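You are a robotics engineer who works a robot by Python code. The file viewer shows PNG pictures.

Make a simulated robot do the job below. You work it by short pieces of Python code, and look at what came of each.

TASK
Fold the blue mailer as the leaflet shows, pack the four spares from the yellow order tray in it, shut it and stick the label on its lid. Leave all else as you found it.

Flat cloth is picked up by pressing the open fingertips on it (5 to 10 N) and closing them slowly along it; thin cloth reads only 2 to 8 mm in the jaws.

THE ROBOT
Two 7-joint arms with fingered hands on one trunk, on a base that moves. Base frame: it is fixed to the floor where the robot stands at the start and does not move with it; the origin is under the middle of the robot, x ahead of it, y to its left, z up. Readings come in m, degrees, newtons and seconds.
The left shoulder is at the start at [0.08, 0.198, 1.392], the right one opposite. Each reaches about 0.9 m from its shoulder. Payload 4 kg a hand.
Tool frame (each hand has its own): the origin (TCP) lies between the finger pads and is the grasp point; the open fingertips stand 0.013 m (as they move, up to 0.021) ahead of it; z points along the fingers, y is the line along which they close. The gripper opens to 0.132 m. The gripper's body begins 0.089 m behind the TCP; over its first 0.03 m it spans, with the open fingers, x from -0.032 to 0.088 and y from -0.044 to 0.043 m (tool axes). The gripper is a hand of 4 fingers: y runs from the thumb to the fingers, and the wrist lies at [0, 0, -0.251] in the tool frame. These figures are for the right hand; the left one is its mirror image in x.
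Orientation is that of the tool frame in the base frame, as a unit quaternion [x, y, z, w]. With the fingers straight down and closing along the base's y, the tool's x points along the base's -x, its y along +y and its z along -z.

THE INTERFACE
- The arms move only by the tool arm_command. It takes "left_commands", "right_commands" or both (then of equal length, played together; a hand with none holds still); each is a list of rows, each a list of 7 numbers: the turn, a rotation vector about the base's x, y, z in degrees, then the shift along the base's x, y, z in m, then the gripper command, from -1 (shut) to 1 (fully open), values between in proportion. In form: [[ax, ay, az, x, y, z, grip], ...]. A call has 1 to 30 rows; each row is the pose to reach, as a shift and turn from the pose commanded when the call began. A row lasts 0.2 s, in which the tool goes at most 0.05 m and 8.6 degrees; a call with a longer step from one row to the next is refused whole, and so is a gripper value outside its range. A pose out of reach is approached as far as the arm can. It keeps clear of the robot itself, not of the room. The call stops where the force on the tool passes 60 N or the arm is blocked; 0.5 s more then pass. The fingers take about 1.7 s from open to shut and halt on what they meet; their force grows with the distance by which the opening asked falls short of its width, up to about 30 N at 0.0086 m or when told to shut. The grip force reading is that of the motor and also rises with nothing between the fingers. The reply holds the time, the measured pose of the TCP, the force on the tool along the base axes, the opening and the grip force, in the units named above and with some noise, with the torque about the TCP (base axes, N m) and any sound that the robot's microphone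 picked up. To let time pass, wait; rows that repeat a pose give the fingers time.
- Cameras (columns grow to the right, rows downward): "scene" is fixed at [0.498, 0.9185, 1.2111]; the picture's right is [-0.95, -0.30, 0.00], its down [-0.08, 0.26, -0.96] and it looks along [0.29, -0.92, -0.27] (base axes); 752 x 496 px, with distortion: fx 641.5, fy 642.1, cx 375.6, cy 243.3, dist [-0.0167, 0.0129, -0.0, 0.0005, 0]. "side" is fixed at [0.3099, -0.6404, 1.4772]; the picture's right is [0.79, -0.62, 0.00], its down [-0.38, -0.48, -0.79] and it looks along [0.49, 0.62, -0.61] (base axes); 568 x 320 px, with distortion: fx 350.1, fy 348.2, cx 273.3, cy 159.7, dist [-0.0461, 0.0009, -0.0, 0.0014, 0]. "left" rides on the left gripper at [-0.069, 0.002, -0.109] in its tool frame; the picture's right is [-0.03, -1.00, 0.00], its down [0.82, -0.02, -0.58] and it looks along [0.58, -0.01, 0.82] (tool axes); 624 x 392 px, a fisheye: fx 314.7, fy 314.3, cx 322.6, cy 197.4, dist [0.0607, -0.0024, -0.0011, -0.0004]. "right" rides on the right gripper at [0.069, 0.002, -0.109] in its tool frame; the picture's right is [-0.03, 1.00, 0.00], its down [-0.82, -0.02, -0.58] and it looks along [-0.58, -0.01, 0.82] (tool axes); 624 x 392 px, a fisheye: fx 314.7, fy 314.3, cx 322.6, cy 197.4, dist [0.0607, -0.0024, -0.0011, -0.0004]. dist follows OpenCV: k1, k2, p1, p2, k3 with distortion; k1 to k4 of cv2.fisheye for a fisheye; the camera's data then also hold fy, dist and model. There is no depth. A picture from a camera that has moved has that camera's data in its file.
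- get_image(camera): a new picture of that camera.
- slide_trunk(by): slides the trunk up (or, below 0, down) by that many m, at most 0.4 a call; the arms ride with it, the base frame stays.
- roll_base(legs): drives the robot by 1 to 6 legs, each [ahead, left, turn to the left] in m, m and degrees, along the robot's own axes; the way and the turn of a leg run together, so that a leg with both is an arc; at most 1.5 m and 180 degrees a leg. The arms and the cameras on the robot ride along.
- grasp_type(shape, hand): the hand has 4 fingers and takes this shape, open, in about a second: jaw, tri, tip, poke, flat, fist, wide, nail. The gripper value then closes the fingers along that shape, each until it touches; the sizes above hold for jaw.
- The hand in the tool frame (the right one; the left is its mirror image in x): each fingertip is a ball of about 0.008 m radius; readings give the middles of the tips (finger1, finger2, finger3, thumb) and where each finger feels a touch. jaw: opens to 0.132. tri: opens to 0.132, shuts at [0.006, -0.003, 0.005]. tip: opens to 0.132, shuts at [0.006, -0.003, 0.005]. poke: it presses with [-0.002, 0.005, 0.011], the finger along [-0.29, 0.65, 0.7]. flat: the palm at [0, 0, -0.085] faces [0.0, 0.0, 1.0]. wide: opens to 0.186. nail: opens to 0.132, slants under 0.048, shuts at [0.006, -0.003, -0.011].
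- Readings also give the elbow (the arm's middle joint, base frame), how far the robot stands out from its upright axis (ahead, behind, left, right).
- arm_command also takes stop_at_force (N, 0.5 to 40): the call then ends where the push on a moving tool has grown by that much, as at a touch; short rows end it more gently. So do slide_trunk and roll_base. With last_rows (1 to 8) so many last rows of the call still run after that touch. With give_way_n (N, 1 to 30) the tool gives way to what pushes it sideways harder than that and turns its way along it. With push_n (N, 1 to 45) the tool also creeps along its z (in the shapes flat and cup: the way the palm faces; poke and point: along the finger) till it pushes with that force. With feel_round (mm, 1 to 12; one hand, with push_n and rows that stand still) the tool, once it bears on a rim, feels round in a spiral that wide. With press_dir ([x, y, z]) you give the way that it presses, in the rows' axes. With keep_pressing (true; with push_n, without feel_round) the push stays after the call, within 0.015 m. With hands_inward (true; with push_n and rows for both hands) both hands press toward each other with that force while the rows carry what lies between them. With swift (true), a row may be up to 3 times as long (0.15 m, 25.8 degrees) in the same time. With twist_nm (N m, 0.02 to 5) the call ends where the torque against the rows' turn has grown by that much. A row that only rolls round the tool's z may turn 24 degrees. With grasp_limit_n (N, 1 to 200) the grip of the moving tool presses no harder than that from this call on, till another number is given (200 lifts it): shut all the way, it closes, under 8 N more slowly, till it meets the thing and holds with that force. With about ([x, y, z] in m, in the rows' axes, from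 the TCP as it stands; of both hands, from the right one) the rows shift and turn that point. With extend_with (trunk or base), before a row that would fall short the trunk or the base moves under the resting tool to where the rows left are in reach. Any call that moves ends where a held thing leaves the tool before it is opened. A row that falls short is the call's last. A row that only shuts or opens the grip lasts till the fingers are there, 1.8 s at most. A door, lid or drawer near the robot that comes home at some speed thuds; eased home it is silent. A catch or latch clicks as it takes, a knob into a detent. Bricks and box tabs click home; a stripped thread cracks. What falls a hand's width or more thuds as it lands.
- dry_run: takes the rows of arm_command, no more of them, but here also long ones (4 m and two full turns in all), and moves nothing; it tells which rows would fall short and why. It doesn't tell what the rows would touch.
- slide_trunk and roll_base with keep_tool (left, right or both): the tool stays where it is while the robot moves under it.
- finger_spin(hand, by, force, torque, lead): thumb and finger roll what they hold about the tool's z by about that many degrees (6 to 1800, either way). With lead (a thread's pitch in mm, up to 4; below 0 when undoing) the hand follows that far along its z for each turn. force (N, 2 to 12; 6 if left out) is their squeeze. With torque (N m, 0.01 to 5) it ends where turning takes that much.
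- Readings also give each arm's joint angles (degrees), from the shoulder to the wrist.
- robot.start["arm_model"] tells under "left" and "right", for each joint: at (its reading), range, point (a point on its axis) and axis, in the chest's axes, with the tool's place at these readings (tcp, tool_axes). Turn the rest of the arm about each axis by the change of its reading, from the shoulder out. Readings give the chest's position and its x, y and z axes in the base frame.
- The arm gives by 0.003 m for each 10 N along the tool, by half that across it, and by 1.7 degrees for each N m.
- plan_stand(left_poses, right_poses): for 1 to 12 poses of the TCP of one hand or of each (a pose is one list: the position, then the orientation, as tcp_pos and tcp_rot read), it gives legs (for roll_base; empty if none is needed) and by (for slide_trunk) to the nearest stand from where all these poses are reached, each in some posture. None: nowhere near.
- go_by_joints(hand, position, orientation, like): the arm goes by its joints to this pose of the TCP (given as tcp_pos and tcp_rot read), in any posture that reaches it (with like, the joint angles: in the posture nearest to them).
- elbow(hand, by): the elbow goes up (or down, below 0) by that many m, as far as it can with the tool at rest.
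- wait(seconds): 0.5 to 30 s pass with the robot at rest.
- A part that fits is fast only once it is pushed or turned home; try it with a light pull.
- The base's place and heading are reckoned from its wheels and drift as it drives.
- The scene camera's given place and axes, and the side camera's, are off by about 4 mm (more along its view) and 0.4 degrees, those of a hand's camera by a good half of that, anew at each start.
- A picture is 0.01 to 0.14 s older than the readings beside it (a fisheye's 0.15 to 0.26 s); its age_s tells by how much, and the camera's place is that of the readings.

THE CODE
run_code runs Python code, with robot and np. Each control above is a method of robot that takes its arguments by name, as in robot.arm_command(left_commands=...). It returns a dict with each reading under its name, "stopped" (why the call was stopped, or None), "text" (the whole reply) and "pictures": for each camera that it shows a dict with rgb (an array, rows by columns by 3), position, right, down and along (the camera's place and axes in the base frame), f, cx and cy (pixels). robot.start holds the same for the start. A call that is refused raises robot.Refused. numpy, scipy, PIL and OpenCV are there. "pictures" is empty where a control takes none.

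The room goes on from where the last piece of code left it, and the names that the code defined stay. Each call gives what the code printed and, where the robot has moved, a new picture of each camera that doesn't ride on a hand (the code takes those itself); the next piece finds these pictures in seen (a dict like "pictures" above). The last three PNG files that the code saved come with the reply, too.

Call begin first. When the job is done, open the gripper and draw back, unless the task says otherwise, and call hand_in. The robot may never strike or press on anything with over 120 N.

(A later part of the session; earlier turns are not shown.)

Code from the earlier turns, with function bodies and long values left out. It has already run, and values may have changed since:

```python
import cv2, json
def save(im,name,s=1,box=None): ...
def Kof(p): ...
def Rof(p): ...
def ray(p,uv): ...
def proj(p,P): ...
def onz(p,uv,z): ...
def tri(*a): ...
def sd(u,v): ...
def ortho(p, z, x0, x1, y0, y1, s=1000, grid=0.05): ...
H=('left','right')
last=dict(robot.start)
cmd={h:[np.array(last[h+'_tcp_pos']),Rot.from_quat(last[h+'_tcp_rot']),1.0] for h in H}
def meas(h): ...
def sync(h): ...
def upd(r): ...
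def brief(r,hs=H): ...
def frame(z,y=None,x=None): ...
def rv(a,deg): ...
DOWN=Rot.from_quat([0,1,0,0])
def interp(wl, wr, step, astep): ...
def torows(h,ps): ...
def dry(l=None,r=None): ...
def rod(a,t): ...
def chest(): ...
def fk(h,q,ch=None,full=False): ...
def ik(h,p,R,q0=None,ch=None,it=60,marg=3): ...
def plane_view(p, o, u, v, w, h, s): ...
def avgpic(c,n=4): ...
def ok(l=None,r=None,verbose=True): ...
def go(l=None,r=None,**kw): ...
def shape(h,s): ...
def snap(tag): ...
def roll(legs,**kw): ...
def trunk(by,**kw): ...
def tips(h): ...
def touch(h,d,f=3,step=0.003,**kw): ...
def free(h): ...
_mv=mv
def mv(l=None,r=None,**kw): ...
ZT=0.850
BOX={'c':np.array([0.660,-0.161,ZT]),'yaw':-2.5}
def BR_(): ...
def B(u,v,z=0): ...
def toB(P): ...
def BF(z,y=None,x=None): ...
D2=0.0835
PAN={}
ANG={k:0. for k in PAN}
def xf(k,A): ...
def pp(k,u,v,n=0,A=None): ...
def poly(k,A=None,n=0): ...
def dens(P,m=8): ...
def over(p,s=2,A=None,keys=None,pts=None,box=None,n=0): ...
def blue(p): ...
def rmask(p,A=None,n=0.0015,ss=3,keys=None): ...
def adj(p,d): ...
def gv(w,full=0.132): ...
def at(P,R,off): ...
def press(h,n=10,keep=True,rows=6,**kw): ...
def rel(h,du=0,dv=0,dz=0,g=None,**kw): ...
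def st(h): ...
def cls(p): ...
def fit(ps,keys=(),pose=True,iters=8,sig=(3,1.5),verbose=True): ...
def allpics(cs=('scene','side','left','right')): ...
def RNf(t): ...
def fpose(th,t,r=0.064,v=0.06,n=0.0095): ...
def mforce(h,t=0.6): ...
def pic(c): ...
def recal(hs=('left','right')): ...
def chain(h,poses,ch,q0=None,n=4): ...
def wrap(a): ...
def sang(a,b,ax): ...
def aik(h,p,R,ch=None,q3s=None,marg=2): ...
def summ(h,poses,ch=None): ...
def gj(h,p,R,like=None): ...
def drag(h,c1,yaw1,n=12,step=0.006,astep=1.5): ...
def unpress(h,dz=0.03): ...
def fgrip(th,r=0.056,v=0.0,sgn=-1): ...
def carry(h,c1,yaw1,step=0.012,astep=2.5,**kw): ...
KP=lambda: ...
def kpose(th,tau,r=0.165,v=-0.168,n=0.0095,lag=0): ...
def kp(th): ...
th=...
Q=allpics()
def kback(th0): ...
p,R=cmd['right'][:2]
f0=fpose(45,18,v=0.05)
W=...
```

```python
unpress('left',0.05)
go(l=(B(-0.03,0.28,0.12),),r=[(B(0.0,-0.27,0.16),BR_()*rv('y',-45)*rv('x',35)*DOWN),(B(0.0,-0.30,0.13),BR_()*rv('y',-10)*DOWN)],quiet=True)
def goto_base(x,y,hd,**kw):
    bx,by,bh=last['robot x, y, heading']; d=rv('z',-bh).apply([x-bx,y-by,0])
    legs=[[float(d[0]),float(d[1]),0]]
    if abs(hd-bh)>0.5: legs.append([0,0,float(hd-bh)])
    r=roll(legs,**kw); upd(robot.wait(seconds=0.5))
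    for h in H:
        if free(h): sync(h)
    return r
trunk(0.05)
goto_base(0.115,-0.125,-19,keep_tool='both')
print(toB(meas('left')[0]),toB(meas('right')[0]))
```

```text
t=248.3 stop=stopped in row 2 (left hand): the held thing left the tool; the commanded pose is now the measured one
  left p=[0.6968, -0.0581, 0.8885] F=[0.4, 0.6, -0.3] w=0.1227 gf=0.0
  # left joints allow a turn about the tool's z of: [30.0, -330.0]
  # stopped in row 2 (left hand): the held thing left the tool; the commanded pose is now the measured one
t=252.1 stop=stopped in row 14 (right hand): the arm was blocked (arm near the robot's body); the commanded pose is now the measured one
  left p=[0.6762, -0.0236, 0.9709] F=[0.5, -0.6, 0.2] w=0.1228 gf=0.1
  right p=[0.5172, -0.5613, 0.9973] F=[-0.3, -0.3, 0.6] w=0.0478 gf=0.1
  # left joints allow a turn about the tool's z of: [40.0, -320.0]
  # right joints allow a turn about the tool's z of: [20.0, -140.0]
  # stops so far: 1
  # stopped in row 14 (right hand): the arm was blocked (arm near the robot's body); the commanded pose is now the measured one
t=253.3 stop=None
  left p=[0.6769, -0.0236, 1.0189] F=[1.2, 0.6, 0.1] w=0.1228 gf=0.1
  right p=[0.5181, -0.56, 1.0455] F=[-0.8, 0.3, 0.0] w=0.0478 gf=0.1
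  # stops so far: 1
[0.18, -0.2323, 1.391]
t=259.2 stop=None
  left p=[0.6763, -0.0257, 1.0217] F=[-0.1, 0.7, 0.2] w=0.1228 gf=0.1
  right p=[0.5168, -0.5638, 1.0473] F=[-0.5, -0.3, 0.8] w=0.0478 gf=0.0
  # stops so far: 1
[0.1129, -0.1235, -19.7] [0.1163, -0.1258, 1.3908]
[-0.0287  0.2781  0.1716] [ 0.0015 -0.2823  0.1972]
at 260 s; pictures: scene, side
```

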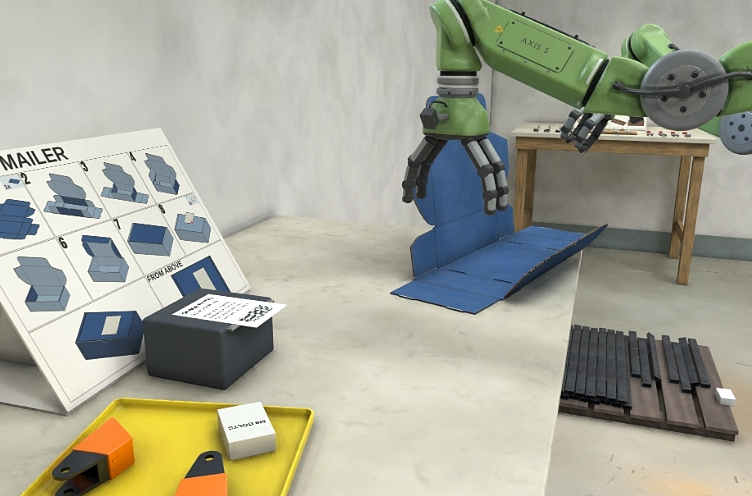

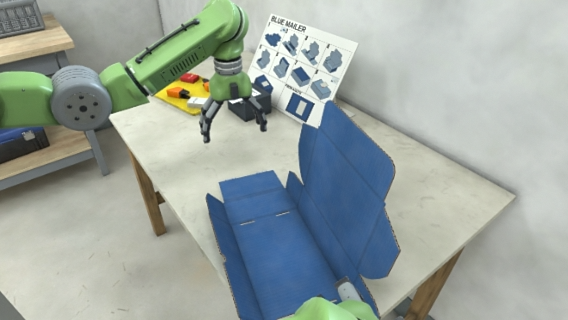

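```python
def ok(l=None,r=None,verbose=True):
    if isinstance(l,tuple): l=[l]
    if isinstance(r,tuple): r=[r]
    for k in (1,1.5,2,3,4,6,9):
        out=interp(l,r,0.03*k,7*k)
        if len(next(iter(out.values())))<=30: break
    res=robot.dry_run(**{h+'_commands':torows(h,out[h]) for h in out})
    good='every row is in reach' in res['text']
    if not good and verbose: print('DRY (of %d):'%len(next(iter(out.values()))),res['text'][:420])
    return good
SHAPE={'left':'jaw','right':'nail'}
def shape(h,s):
    r=upd(robot.grasp_type(shape=s,hand=h)); cmd[h][2]=1.0; SHAPE[h]=s; return r
def finger2d(w,sh):
    y=w/2+0.008
    if sh=='nail': z=-0.011; sg=79
    else: z=0.005+0.002*np.sin(np.pi*w/0.132); sg=np.interp(w,[0,0.132],[45,0])
    tip=np.array([y,z]); dj=tip+0.02*np.array([np.sin(np.radians(sg)),-np.cos(np.radians(sg))]); b=np.array([0.033,-0.088])
    d=dj-b;L=np.linalg.norm(d);l1,l2=0.049,0.033; L=min(L,l1+l2-1e-4); a=(l1*l1-l2*l2+L*L)/(2*L); hh=np.sqrt(max(l1*l1-a*a,0)); e=d/np.linalg.norm(d)
    k=b+a*e+hh*np.array([e[1],-e[0]]); return b,k,dj,tip
def handpts(h,g,sh=None):
    sh=sh or SHAPE[h]; w=(g+1)/2*0.132; b,k,dj,tip=finger2d(w,sh); P=[]
    sx=1 if h=='right' else -1
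    for x in (-.018,.018):
        for s in (1,-1):
            P.append((x,s*tip[0],tip[1],.008,'tip%+d'%s))
            for A_,B_,n,nm in ((tip,dj,2,'dist'),(dj,k,4,'mid'),(k,b,5,'prox')):
                for f in np.arange(1,n+1)/n: q=A_+(B_-A_)*f; P.append((x,s*q[0],q[1],.009,nm+'%+d'%s))
    for z,yy,xx in ((-.099,.04,.025),(-.115,.04,.025),(-.135,.035,.025),(-.155,.025,.022)):
        for x in np.linspace(-xx,xx,4):
            for y in np.linspace(-yy,yy,6): P.append((x,y,z,.010,'body'))
    for z in (-.108,-.12,-.132): P.append((-sx*.037,0,z,.011,'box'))
    for x in (.045,.058): P.append((sx*x,0,-.118,.01,'cam'))
    P.append((sx*.072,0,-.112,.018,'cam')); P.append((sx*.06,0,-.14,.012,'cam'))
    P+= [(0,0,-.175,.038,'flange'),(0,0,-.21,.045,'wrist'),(0,0,-.255,.058,'wrist')]
    return np.array([p[:3] for p in P]),np.array([p[3] for p in P]),[p[4] for p in P]
def pdist(X,k,A):
    R,t=xf(k,A); L=(X-t)@R; P=np.array(PAN[k][3]); Q_=np.roll(P,-1,0); xy=L[:,None,:2]
    e=Q_-P; f=np.clip(((xy-P)*e).sum(2)/(e*e).sum(1),0,1); d2=((xy-P-f[...,None]*e)**2).sum(2).min(1)
    x,y=L[:,0:1],L[:,1:2]
    cr=((P[:,1]>y)!=(Q_[:,1]>y))&(x<(Q_[:,0]-P[:,0])*(y-P[:,1])/(Q_[:,1]-P[:,1]+1e-12)+P[:,0]); ins=cr.sum(1)%2==1
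    return np.sqrt(np.where(ins,0,d2)+L[:,2]**2)-0.0015
def world(h,p,R,g,sh=None,arm=True):
    P,r,nm=handpts(h,g,sh); X=np.array(p)+R.apply(P)
    if arm:
        s=aik(h,p,R,q3s=[last[h+'_joint angles'][2],20,50,80],marg=-30)
        if len(s):
            pts=fk(h,s[0],full=True)[2]; E=np.linspace(pts[5],pts[3],7)[1:]
            X=np.vstack([X,E]); r=np.r_[r,[.05]*5,.068]; nm=nm+['fore']*6
    return X,r,nm
def clear(h,pose,A=None,sh=None,lim=0.008,other=None,arm=True):
    p,R=pose[0],pose[1]; g=pose[2] if len(pose)>2 and pose[2] is not None else cmd[h][2]
    A={**ANG,**(A or {})}; X,r,nm=world(h,p,R,g,sh,arm); out={}
    for k in PAN:
        d=pdist(X,k,A)-r
        for i in np.where(d<lim)[0]:
            key=nm[i]+'/'+k; out[key]=min(out.get(key,1),round(float(d[i])*1000))
    on=(X[:,0]>0.485+0.038*(X[:,1]+0.16)-r)&(X[:,1]>-0.505-0.038*(X[:,0]-.52)-r); d=X[:,2]-ZT-r
    for i in np.where(on&(d<lim))[0]: key=nm[i]+'/table'; out[key]=min(out.get(key,1),round(float(d[i])*1000))
    o='left' if h=='right' else 'right'; op=other or cmd[o]
    X2,r2,n2=world(o,op[0],op[1],op[2],None,arm); D=np.linalg.norm(X[:,None]-X2[None],axis=2)-r[:,None]-r2[None]
    i,j=np.unravel_index(D.argmin(),D.shape)
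    if D[i,j]<0.025: out[nm[i]+'/other '+n2[j]]=round(float(D[i,j])*1000)
    return out
def pathclear(h,W,A=None,lim=0.008,sh=None):
    out=interp(W if h=='left' else None,W if h=='right' else None,0.015,6)[h]; res={}
    for i,ps in enumerate(out):
        for k,v in clear(h,ps,A,sh,lim).items():
            if v<res.get(k,(99,))[0]: res[k]=(v,i)
    print(h,'path of',len(out),res); return res
def overhand(im,p,h,s):
    X,r,nm=world(h,*meas(h),cmd[h][2]); uv=(proj(p,X)+.5)*s-.5; d=np.linalg.norm(X-p['position'],axis=1)
    for q,rr,dd in zip(uv,r,d): cv2.circle(im,tuple(np.round(q).astype(int).tolist()),int(rr/dd*p['f']*s),(255,0,0),1)
    return im
Q=allpics(); fit([Q['scene'],Q['side']],['K','lid','F'],sig=(3,1.5))
im=over(Q['scene'],3); im=overhand(im,Q['scene'],'left',3); im=overhand(im,Q['scene'],'right',3); save(im,'a',1,(1050,0,2256,1000))
save(over(Q['left'],2),'b');save(over(Q['right'],2),'c')
```

```text
fit {'x': 0.6132, 'y': -0.3, 'yaw': -19.5932, 'K': 84.6649, 'lid': -3.1351, 'F': 52.8053} cost 1239.6
at 260 s; pictures: a.png, b.png, c.png
```

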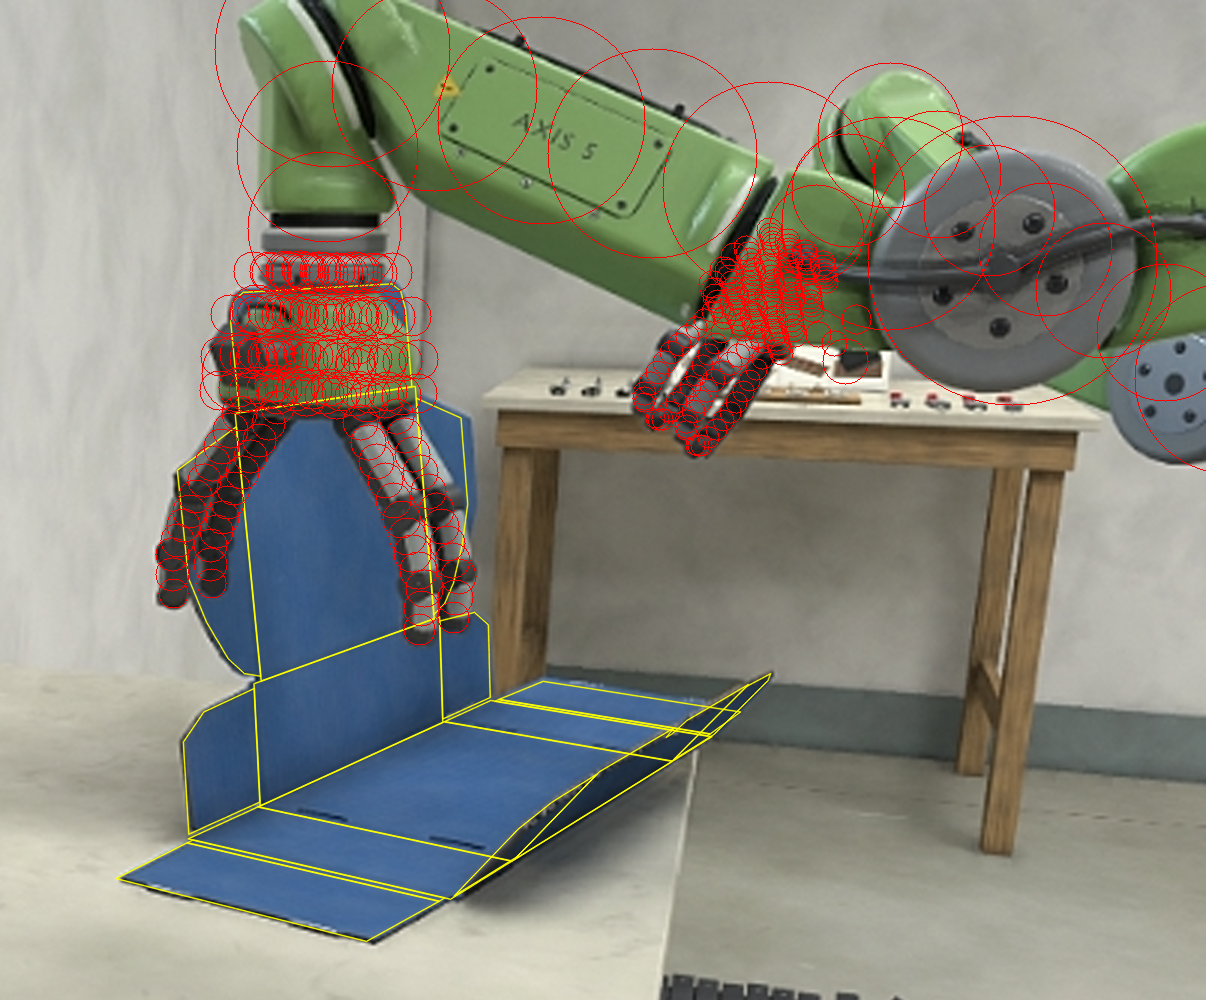

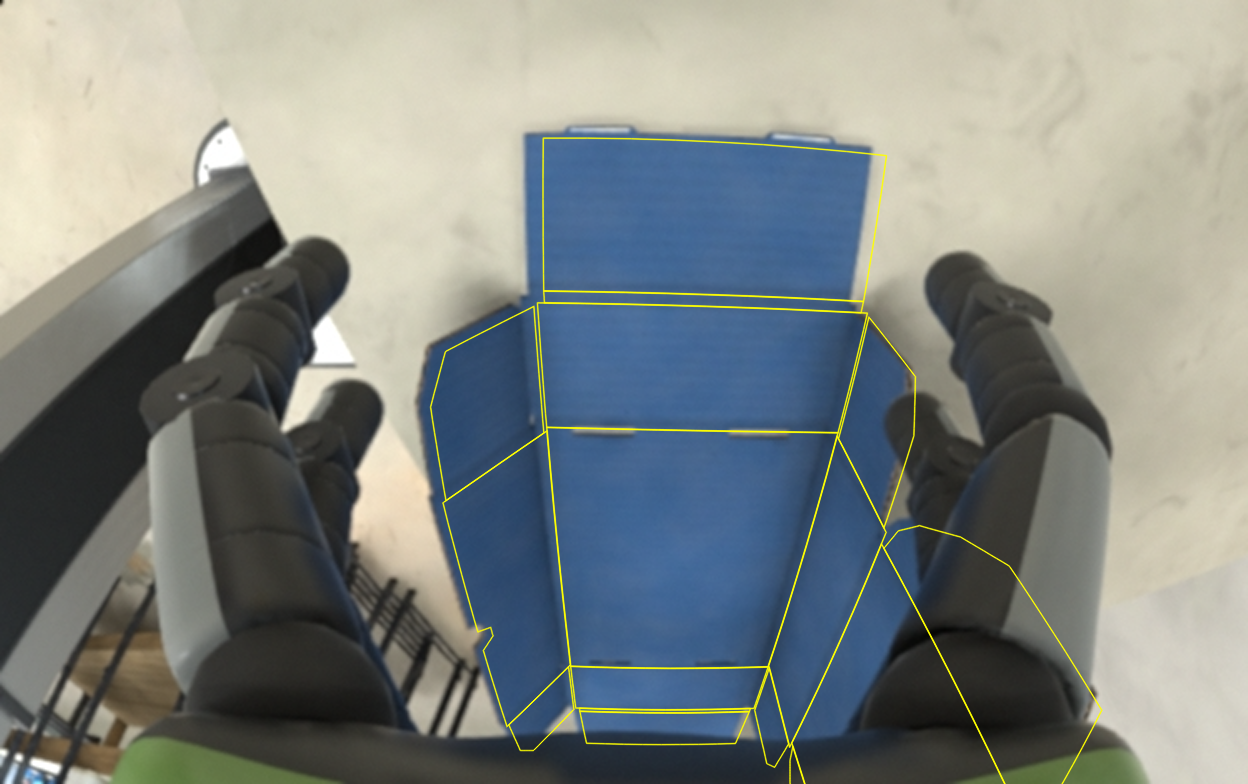

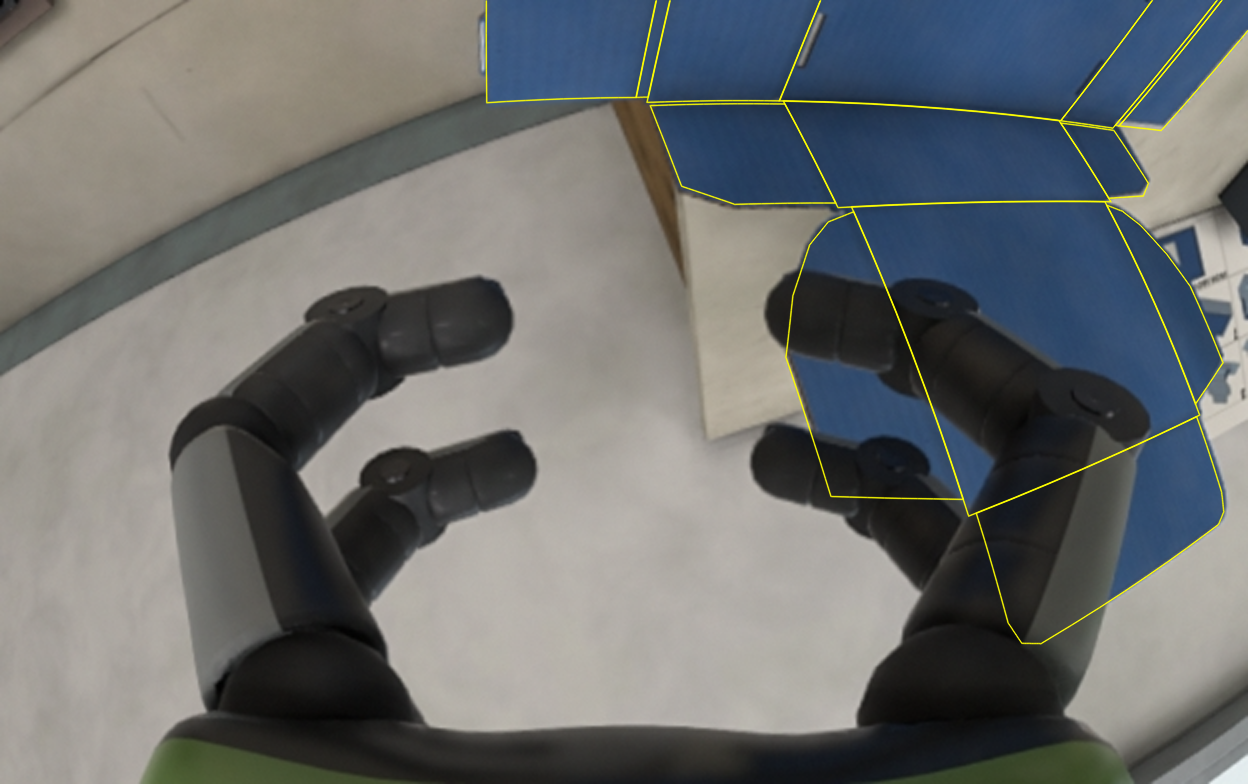

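```python
import inspect
_world=world
def world(h,p,R,g,sh=None,arm=True):
    X,r,nm=_world(h,p,R,g,sh,arm)
    if arm and nm[-1]=='fore': r=r.copy(); r[-6:-1]=0.065
    return X,r,nm
fit([Q['left'],Q['right']],['K','lid','F'])
recal()
RH=BF((0,0,-1),y=(0,1,0));LH=BF((0,0,-1),y=(0,-1,0))
WL=[(B(-0.02,0.2,0.15),rv('z',-45)*LH,1),(B(0.015,0.15,0.12),LH),(B(0.015,0.15,0.028),)]
f0=fpose(45,18,v=-0.04)
WR=[(B(-0.03,-0.22,0.15),BR_()*rv('y',-15)*rv('z',45)*DOWN,-0.3),(f0[0]+BR_().apply([-0.015,0,0.08]),f0[1]),(f0[0]+BR_().apply([-0.015,0,0]),),f0]
print(f0[1].apply([1,0,0]),WR[0][1].apply([1,0,0]),meas('right')[1].apply([1,0,0]))
pathclear('left',WL);pathclear('right',WR)
print(ok(l=WL),ok(r=WR+[fpose(70,8,v=-.04),fpose(90,0,v=-.04),fpose(125,-3,v=-.04)]))
print(clear('right',fpose(128,0,v=-.04)+(-0.3,),A={'F':128},other=(WL[-1][0],LH,1)))
```

```text
fit {'x': 0.6098, 'y': -0.2974, 'yaw': -18.7828, 'K': 80.3562, 'lid': 1.8555, 'F': 50.703} cost 172.0
fit {'x': 0.6117, 'y': -0.2978, 'yaw': -19.5906} cost 1251.4
fit {'x': 0.6101, 'y': -0.2976, 'yaw': -18.8502} cost 169.8
OFF [array([-0.0023, -0.0064,  0.    ]), 0.3207967686465798]
[-0.3231 -0.9464  0.    ] [-0.8748 -0.4485 -0.183 ] [-0.8331  0.2568 -0.4899]
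left path of 23 {}
right path of 29 {'tip+1/F': (1, 28)}
True True
{'tip+1/F': 0, 'dist+1/F': 1}
at 260 s; pictures: scene, side
```

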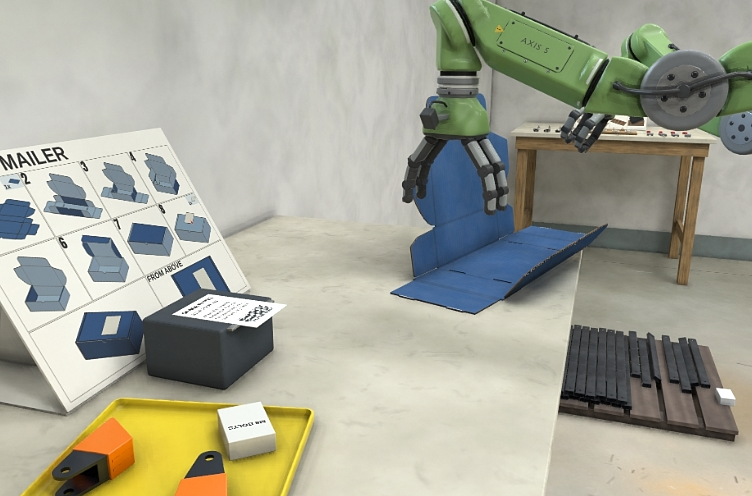

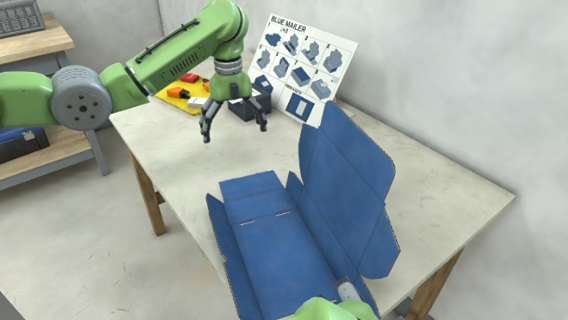

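```python
go(l=WL,quiet=True); touch('left',(0,0,-0.025),f=3,quiet=True); press('left',25)
go(r=WR[:2],quiet=True); go(r=WR[2:],step=0.012,quiet=True); st('right')
def fp(th,v=-0.04): return fpose(th,np.interp(th,[45,90,130],[18,0,-3]),v=v)
for th in (70,90,110,128):
    _mv(r=[fp(th-15),fp(th-10),fp(th-5),fp(th)],step=0.008,quiet=True); print(th,end=' '); F=mforce('right')
    if np.linalg.norm(F)>10: break
ANG['F']=th-4
Q=allpics(); fit([Q['scene'],Q['side'],Q['right']],['F']); save(over(Q['right'],2),'a')
for th in range(118,60,-6):
    _mv(r=fp(th),step=0.01,quiet=True)
    if 'right_touch' not in last['text']: break
_mv(r=fp(th-8),quiet=True); upd(robot.wait(seconds=3)); print('free at',th); ANG['F']=th
Q=allpics(); fit([Q['scene'],Q['side'],Q['right']],['F']); save(over(Q['right'],2),'b')
```

```text
t=265.5 stop=stopped in row 7 (left hand): the force on the tool changed by as much as was asked; the commanded pose now lies on the row's line, as far along as the tool got
  left p=[0.6725, -0.1608, 0.8655] F=[-0.1, 0.3, 1.4] w=0.1306 gf=0.1
  # left_touch: [-, [0.0178, 0.0743, 0.0121], [0.0177, -0.0735, 0.0122], -]
  # left joints allow a turn about the tool's z of: [130.0, -220.0]
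  # stops so far: 1
  # stopped in row 7 (left hand): the force on the tool changed by as much as was asked; the commanded pose now lies on the row's line, as far along as the tool got
t=267.0 stop=None
  left p=[0.6735, -0.1605, 0.8637] F=[-5.0, 2.4, 26.5] w=0.1322 gf=0.1
  # left_mean force: [-4.11, 2.28, 20.03]
  # left_still pressing with: 25
  # left_touch: [[-0.0195, 0.0766, 0.0108], [0.0181, 0.0743, 0.011], [0.0183, -0.0751, 0.0108], [-0.0183, -0.0784, 0.0114]]
  # right_mean force: [0.13, 0.0, -0.35]
  # left joints allow a turn about the tool's z of: [120.0, -230.0]
  # stops so far: 1
right F [ 0.6 -0.1  0.1] tips [[-0.1353, -0.0596, 0.0393], [-0.1348, -0.0235, 0.0392], [-0.0768, -0.0233, 0.0584], [-0.0761, -0.0593, 0.0575]] []
70 right meanF [-1.86 -0.29 -0.93] ['right_touch: [[0.0182, 0.0249, -0.0122], [-0.0177, 0.0253, -0.0121], -, -]']
90 right meanF [-3.22 -0.81 -2.21] ['right_touch: [[0.0184, 0.0251, -0.0113], [-0.0183, 0.0253, -0.0112], -, -]']
110 right meanF [-3.92 -0.25 -0.36] ['right_touch: [[0.0185, 0.0248, -0.0091], [-0.018, 0.0246, -0.0085], -, -]']
128 right meanF [-4.56 -0.32  1.13] ['right_touch: [[0.0161, 0.0267, -0.0035], [-0.0197, 0.0274, -0.0015], -, -]']
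fit {'x': 0.615, 'y': -0.3001, 'yaw': -18.4143, 'F': 121.7364} cost 1491.4
free at 88
fit {'x': 0.6147, 'y': -0.2998, 'yaw': -18.401, 'F': 87.692} cost 1420.9
at 289 s; pictures: scene, side, a.png, b.png
```

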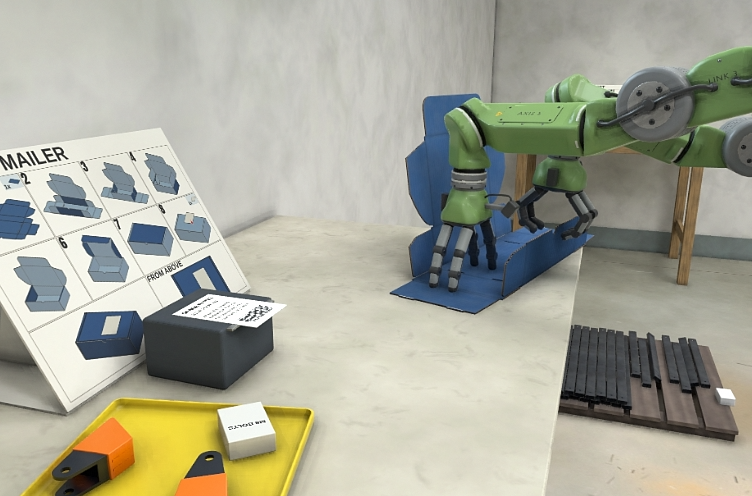

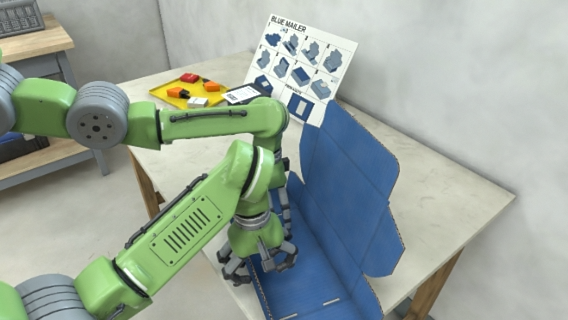

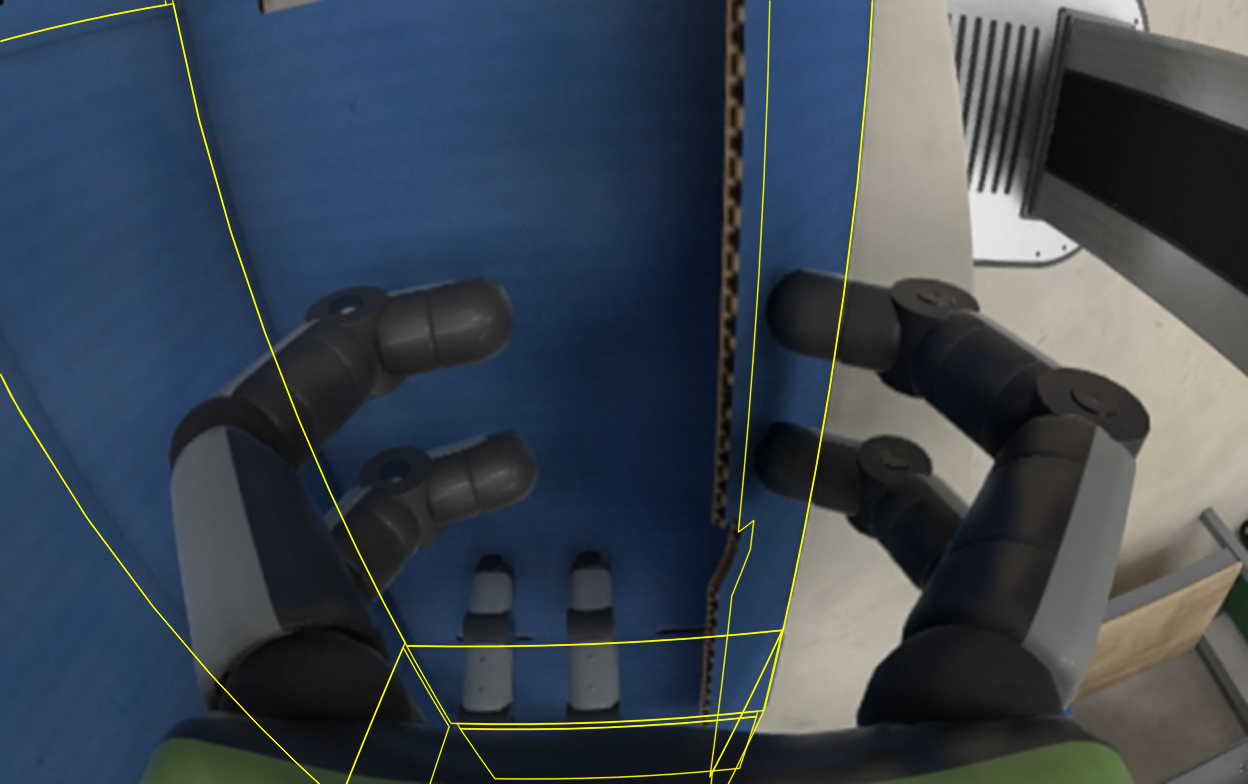

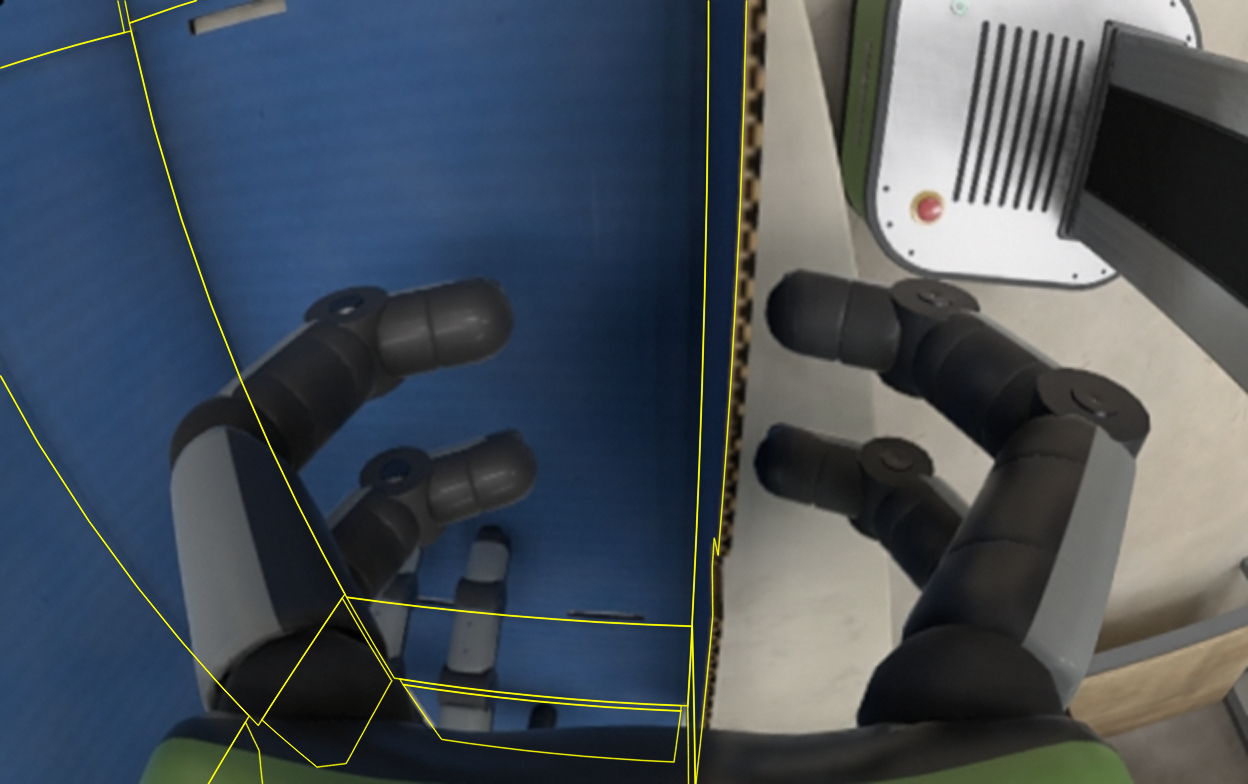

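```python
_mv(r=[fp(t) for t in (90,100,110,120,127,132)],step=0.008,quiet=True); mforce('right',1)
_mv(r=[fp(t) for t in (120,105,90,75)],step=0.012,quiet=True); sync('right')
mv(r=(cmd['right'][0]+BR_().apply([0,0,0.07]),),quiet=True)
RH=BF((0,0,-1),y=(0,1,0))
go(r=[(B(-0.06,-0.13,0.15),rv('z',45)*RH),(B(-0.05,-0.2,0.16),RH)],quiet=True)
shape('right','jaw')
ANG['F']=89
Q=allpics(); fit([Q['scene'],Q['side'],Q['right']],['F','K','lid']); save(over(Q['right'],2),'a'); save(over(Q['side'],3,box=(150,60,500,320)),'b')
```

```text
right meanF [-4.9   0.1   1.56] ['right_touch: [[0.0191, 0.0269, -0.0021], [-0.0175, 0.027, -0.0031], -, -]']
fit {'x': 0.6135, 'y': -0.3012, 'yaw': -18.5953, 'F': 98.0486, 'K': 82.2103, 'lid': -1.2396} cost 1408.5
at 300 s; pictures: scene, side, a.png, b.png
```

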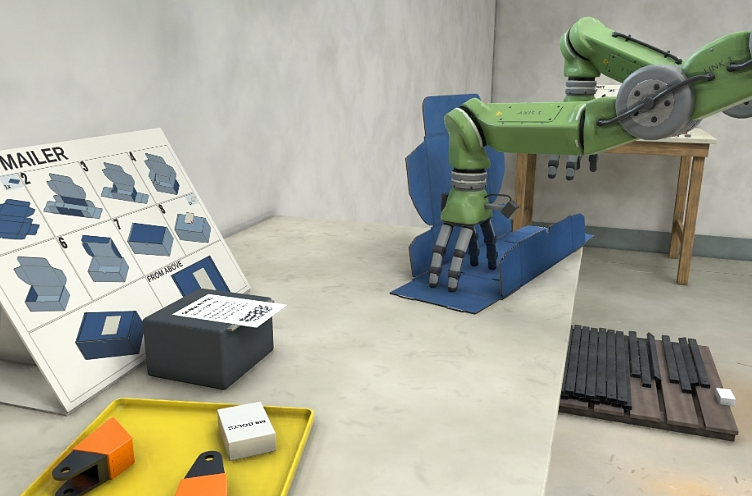

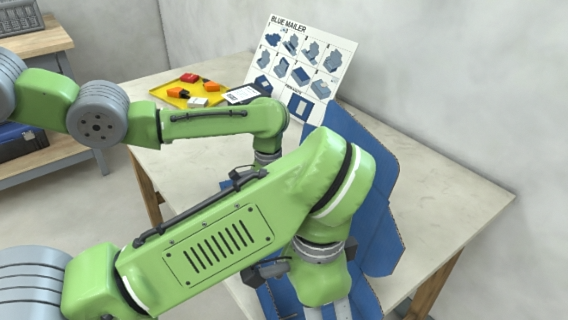

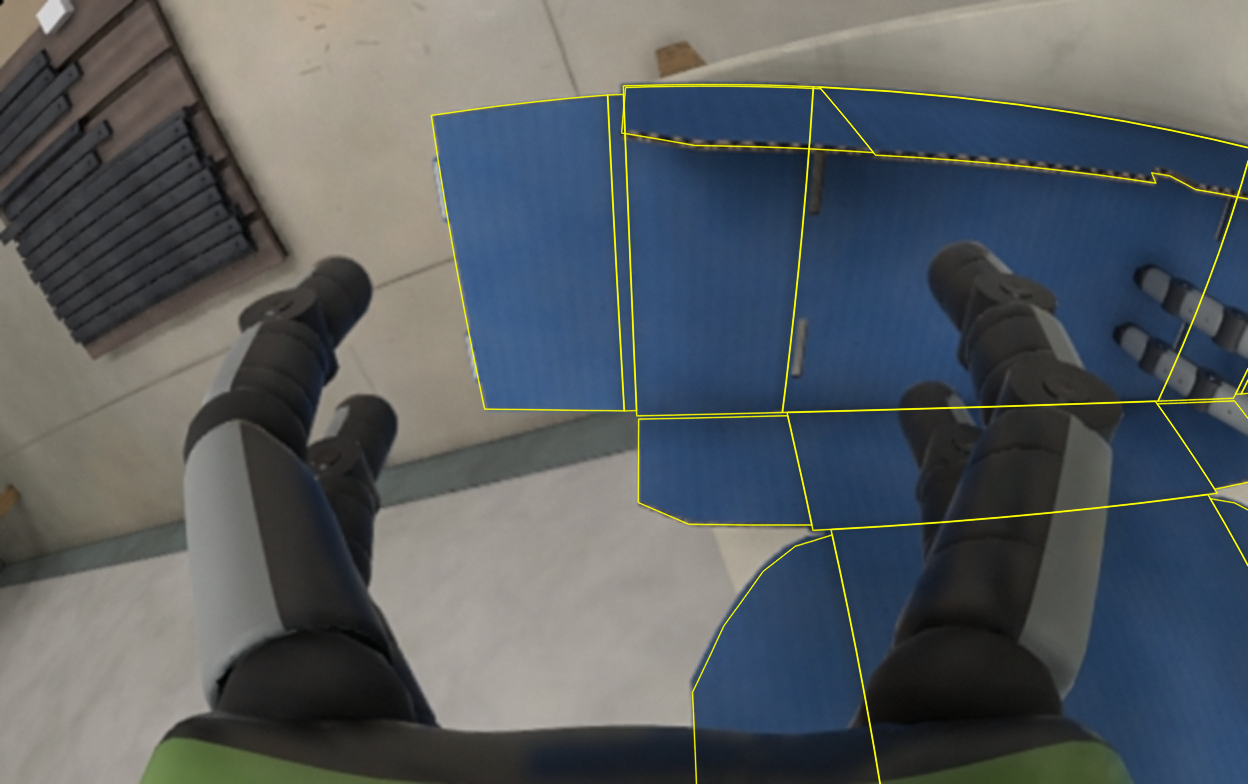

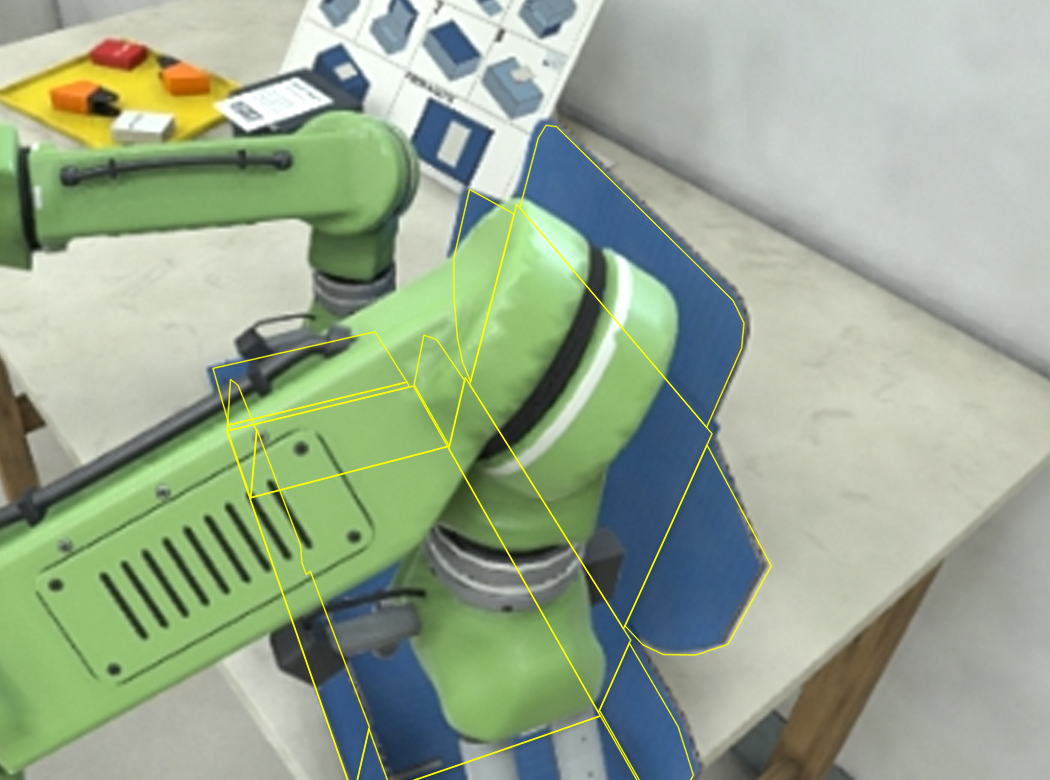

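```python
def earpose(k,phi,R,tipoff,rho=0.05,hgt=0.028,A=None,gap=0.0098):
    s=1 if k[2]=='L' else -1; su=1 if k[1]=='K' else -1
    A={**ANG,**(A or {}),k:phi}; Rk,t=xf(k,A); n=-Rk[:,2]
    M=pp(k,su*(D2+hgt),s*(0.1255+rho),0,A)+n*(gap+0.018*abs(n@R.apply([1,0,0])))
    return (at(M,R,np.array(tipoff)),R,1)
RH=BF((0,0,-1),y=(0,1,0)); RU=BF((0,0,-1),y=(-1,0,0))
def ekr(phi): return earpose('eKR',phi,RH,(0,0.074,0.005),rho=np.interp(phi,[0,30,90,115],[0.058,0.054,0.05,0.06]),A={'K':np.interp(phi,[0,20,90],[82,87,87])})
def efr(phi): return earpose('eFR',phi,RU,(0,-0.074,0.005),rho=np.interp(phi,[0,10,50,90,135],[0.05,0.048,0.046,0.055,0.044]),A={'F':np.interp(phi,[0,40],[95,92])})
for phi in (-10,0,20,45,70,90,110,135):
    print(phi,toB(ekr(phi)[0]),clear('right',ekr(phi),A={'eKR':max(phi,0),'K':np.interp(phi,[0,20],[82,89])},lim=0.012))
for phi in (-10,0,20,45,70,90,110,135):
    print(phi,toB(efr(phi)[0]),clear('right',efr(phi),A={'eFR':max(phi,0),'eKR':90,'F':93},lim=0.012))
e0=ekr(-12)
WK=[(B(0.0,-0.31,0.12),RH,1),(e0[0]+BR_().apply([0,-0.05,0.02]),),e0]
pathclear('right',WK); print(ok(r=WK+[ekr(p) for p in (20,50,90,135)]))
```

```text
-10 [ 0.124  -0.2519  0.0291] {'tip+1/eKR': 1, 'dist+1/eKR': 1, 'mid+1/eKR': 1}
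0 [ 0.1148 -0.2575  0.0304] {'tip+1/eKR': 0, 'dist+1/eKR': -3, 'mid+1/eKR': -6}
20 [ 0.0911 -0.2606  0.0341] {'tip+1/eKR': 1, 'dist+1/eKR': 0, 'mid+1/eKR': 1}
45 [ 0.0634 -0.2529  0.0356] {'tip+1/eKR': 1, 'dist+1/eKR': 0, 'mid+1/eKR': 1}
70 [ 0.0422 -0.232   0.0367] {'dist+1/eKR': 0, 'tip+1/eKR': 1, 'mid+1/eKR': 1, 'body/fR': 1}
90 [ 0.035  -0.2093  0.0371] {'tip+1/eKR': 0, 'dist+1/eKR': -1, 'mid+1/eKR': 1}
110 [ 0.0251 -0.1946  0.0376] {'tip+1/eKR': 0, 'dist+1/eKR': -1, 'mid+1/eKR': 1}
135 [ 0.0267 -0.173   0.0375] {'tip+1/eKR': 0, 'dist+1/eKR': -1, 'mid+1/eKR': 1, 'box/fR': 1}
-10 [-0.1764 -0.1725  0.0363] {'tip-1/eFR': 1, 'dist-1/eFR': 1}
0 [-0.1648 -0.1755  0.0352] {'tip-1/eFR': -1, 'dist-1/eFR': -1, 'mid-1/eFR': 1}
20 [-0.1545 -0.1756  0.0344] {'tip-1/eFR': 0, 'dist-1/eFR': 0, 'mid-1/eFR': 1}
45 [-0.1398 -0.1741  0.0339] {'tip-1/eFR': 1, 'dist-1/eFR': 0, 'mid-1/eFR': 1}
70 [-0.1182 -0.1679  0.0331] {'tip-1/eFR': 0, 'dist-1/eFR': 0, 'mid-1/eFR': 1}
90 [-0.1016 -0.1533  0.0326] {'tip-1/eFR': 0, 'dist-1/eFR': -1, 'mid-1/eFR': -1, 'prox-1/eFR': 1}
110 [-0.1003 -0.1335  0.0325] {'tip-1/eFR': 0, 'dist-1/eFR': -1, 'mid-1/eFR': -6, 'prox-1/eFR': 1}
135 [-0.1095 -0.1103  0.0328] {'tip-1/eFR': 0, 'dist-1/eFR': -2, 'mid-1/eFR': -10, 'prox-1/eFR': 1}
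right path of 23 {'dist+1/eKR': (1, 20), 'mid+1/eKR': (1, 20)}
True
at 300 s; pictures: scene, side
```

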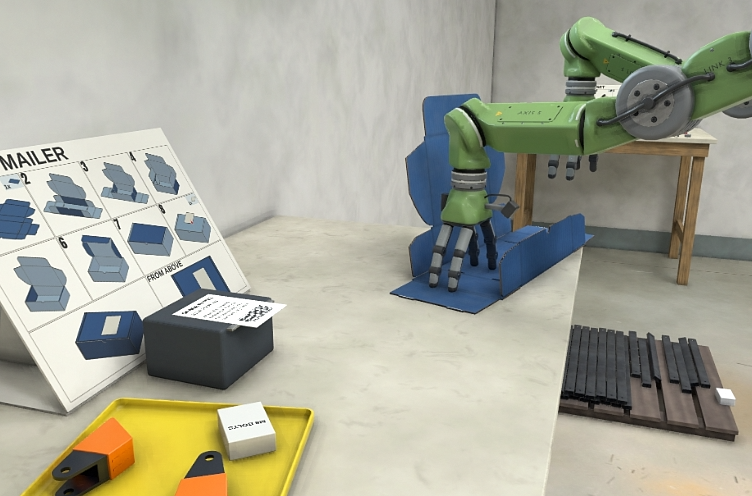

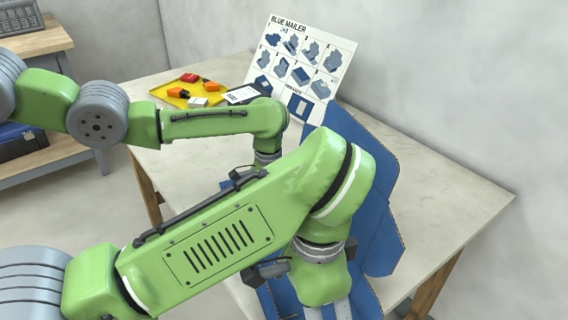

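```python
def clear(h,pose,A=None,sh=None,lim=0.008,other=None,arm=True):
    p,R=pose[0],pose[1]; g=pose[2] if len(pose)>2 and pose[2] is not None else cmd[h][2]
    A={**ANG,**(A or {})}; X,r,nm=world(h,p,R,g,sh,arm); out={}
    for k in PAN:
        d=pdist(X,k,A)-r
        for i in np.where(d<lim)[0]:
            key=nm[i]+'/'+k; out[key]=min(out.get(key,999),round(float(d[i])*1000))
    on=(X[:,0]>0.485+0.038*(X[:,1]+0.16)-r)&(X[:,1]>-0.505-0.038*(X[:,0]-.52)-r); d=X[:,2]-ZT-r
    for i in np.where(on&(d<lim))[0]: key=nm[i]+'/table'; out[key]=min(out.get(key,999),round(float(d[i])*1000))
    o='left' if h=='right' else 'right'; op=other or cmd[o]
    X2,r2,n2=world(o,op[0],op[1],op[2],None,arm); D=np.linalg.norm(X[:,None]-X2[None],axis=2)-r[:,None]-r2[None]
    i,j=np.unravel_index(D.argmin(),D.shape)
    if D[i,j]<0.025: out[nm[i]+'/other '+n2[j]]=round(float(D[i,j])*1000)
    return out
for phi in (70,90,110,135): print(phi,clear('right',ekr(phi),A={'eKR':phi,'K':89},lim=0.015))
pathclear('right',WK)
go(r=WK[:2],quiet=True); go(r=WK[2:],step=0.012,quiet=True); st('right')
for phi in (20,50,80):
    _mv(r=[ekr(phi-20),ekr(phi-10),ekr(phi)],step=0.01,quiet=True); print(phi,end=' '); F=mforce('right')
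save(pic('scene'),'a',3,(350,60,640,340)); save(pic('side'),'b',3,(150,60,500,320)); save(pic('right'),'c',1.5)
```

```text
70 {'tip+1/eKR': 1, 'dist+1/eKR': 0, 'mid+1/eKR': 3, 'body/fR': 10}
90 {'tip+1/eKR': 0, 'dist+1/eKR': -1, 'mid+1/eKR': 3}
110 {'tip+1/eKR': 0, 'dist+1/eKR': -1, 'mid+1/eKR': 3}
135 {'tip+1/eKR': 0, 'dist+1/eKR': -1, 'mid+1/eKR': 2, 'box/fR': 11}
right path of 23 {'dist+1/eKR': (6, 20), 'mid+1/eKR': (5, 21)}
right F [0.4 0.8 0. ] tips [[0.1088, -0.1763, 0.0239], [0.1432, -0.1759, 0.0223], [0.1447, -0.3245, 0.0233], [0.108, -0.3241, 0.0227]] []
20 right meanF [ 0.48 -0.55 -0.57] ['right_touch: [[0.0267, 0.0728, -0.0172], -, -, -]']
50 right meanF [ 0.15 -0.25  0.31] ['right_touch: [[0.0223, 0.081, 0.0025], -, -, -]']
80 right meanF [-0.02 -0.29 -0.2 ] ['right_touch: [[0.023, 0.0825, 0.0022], -, -, -]']
at 312 s; pictures: scene, side, a.png, b.png, c.png
```

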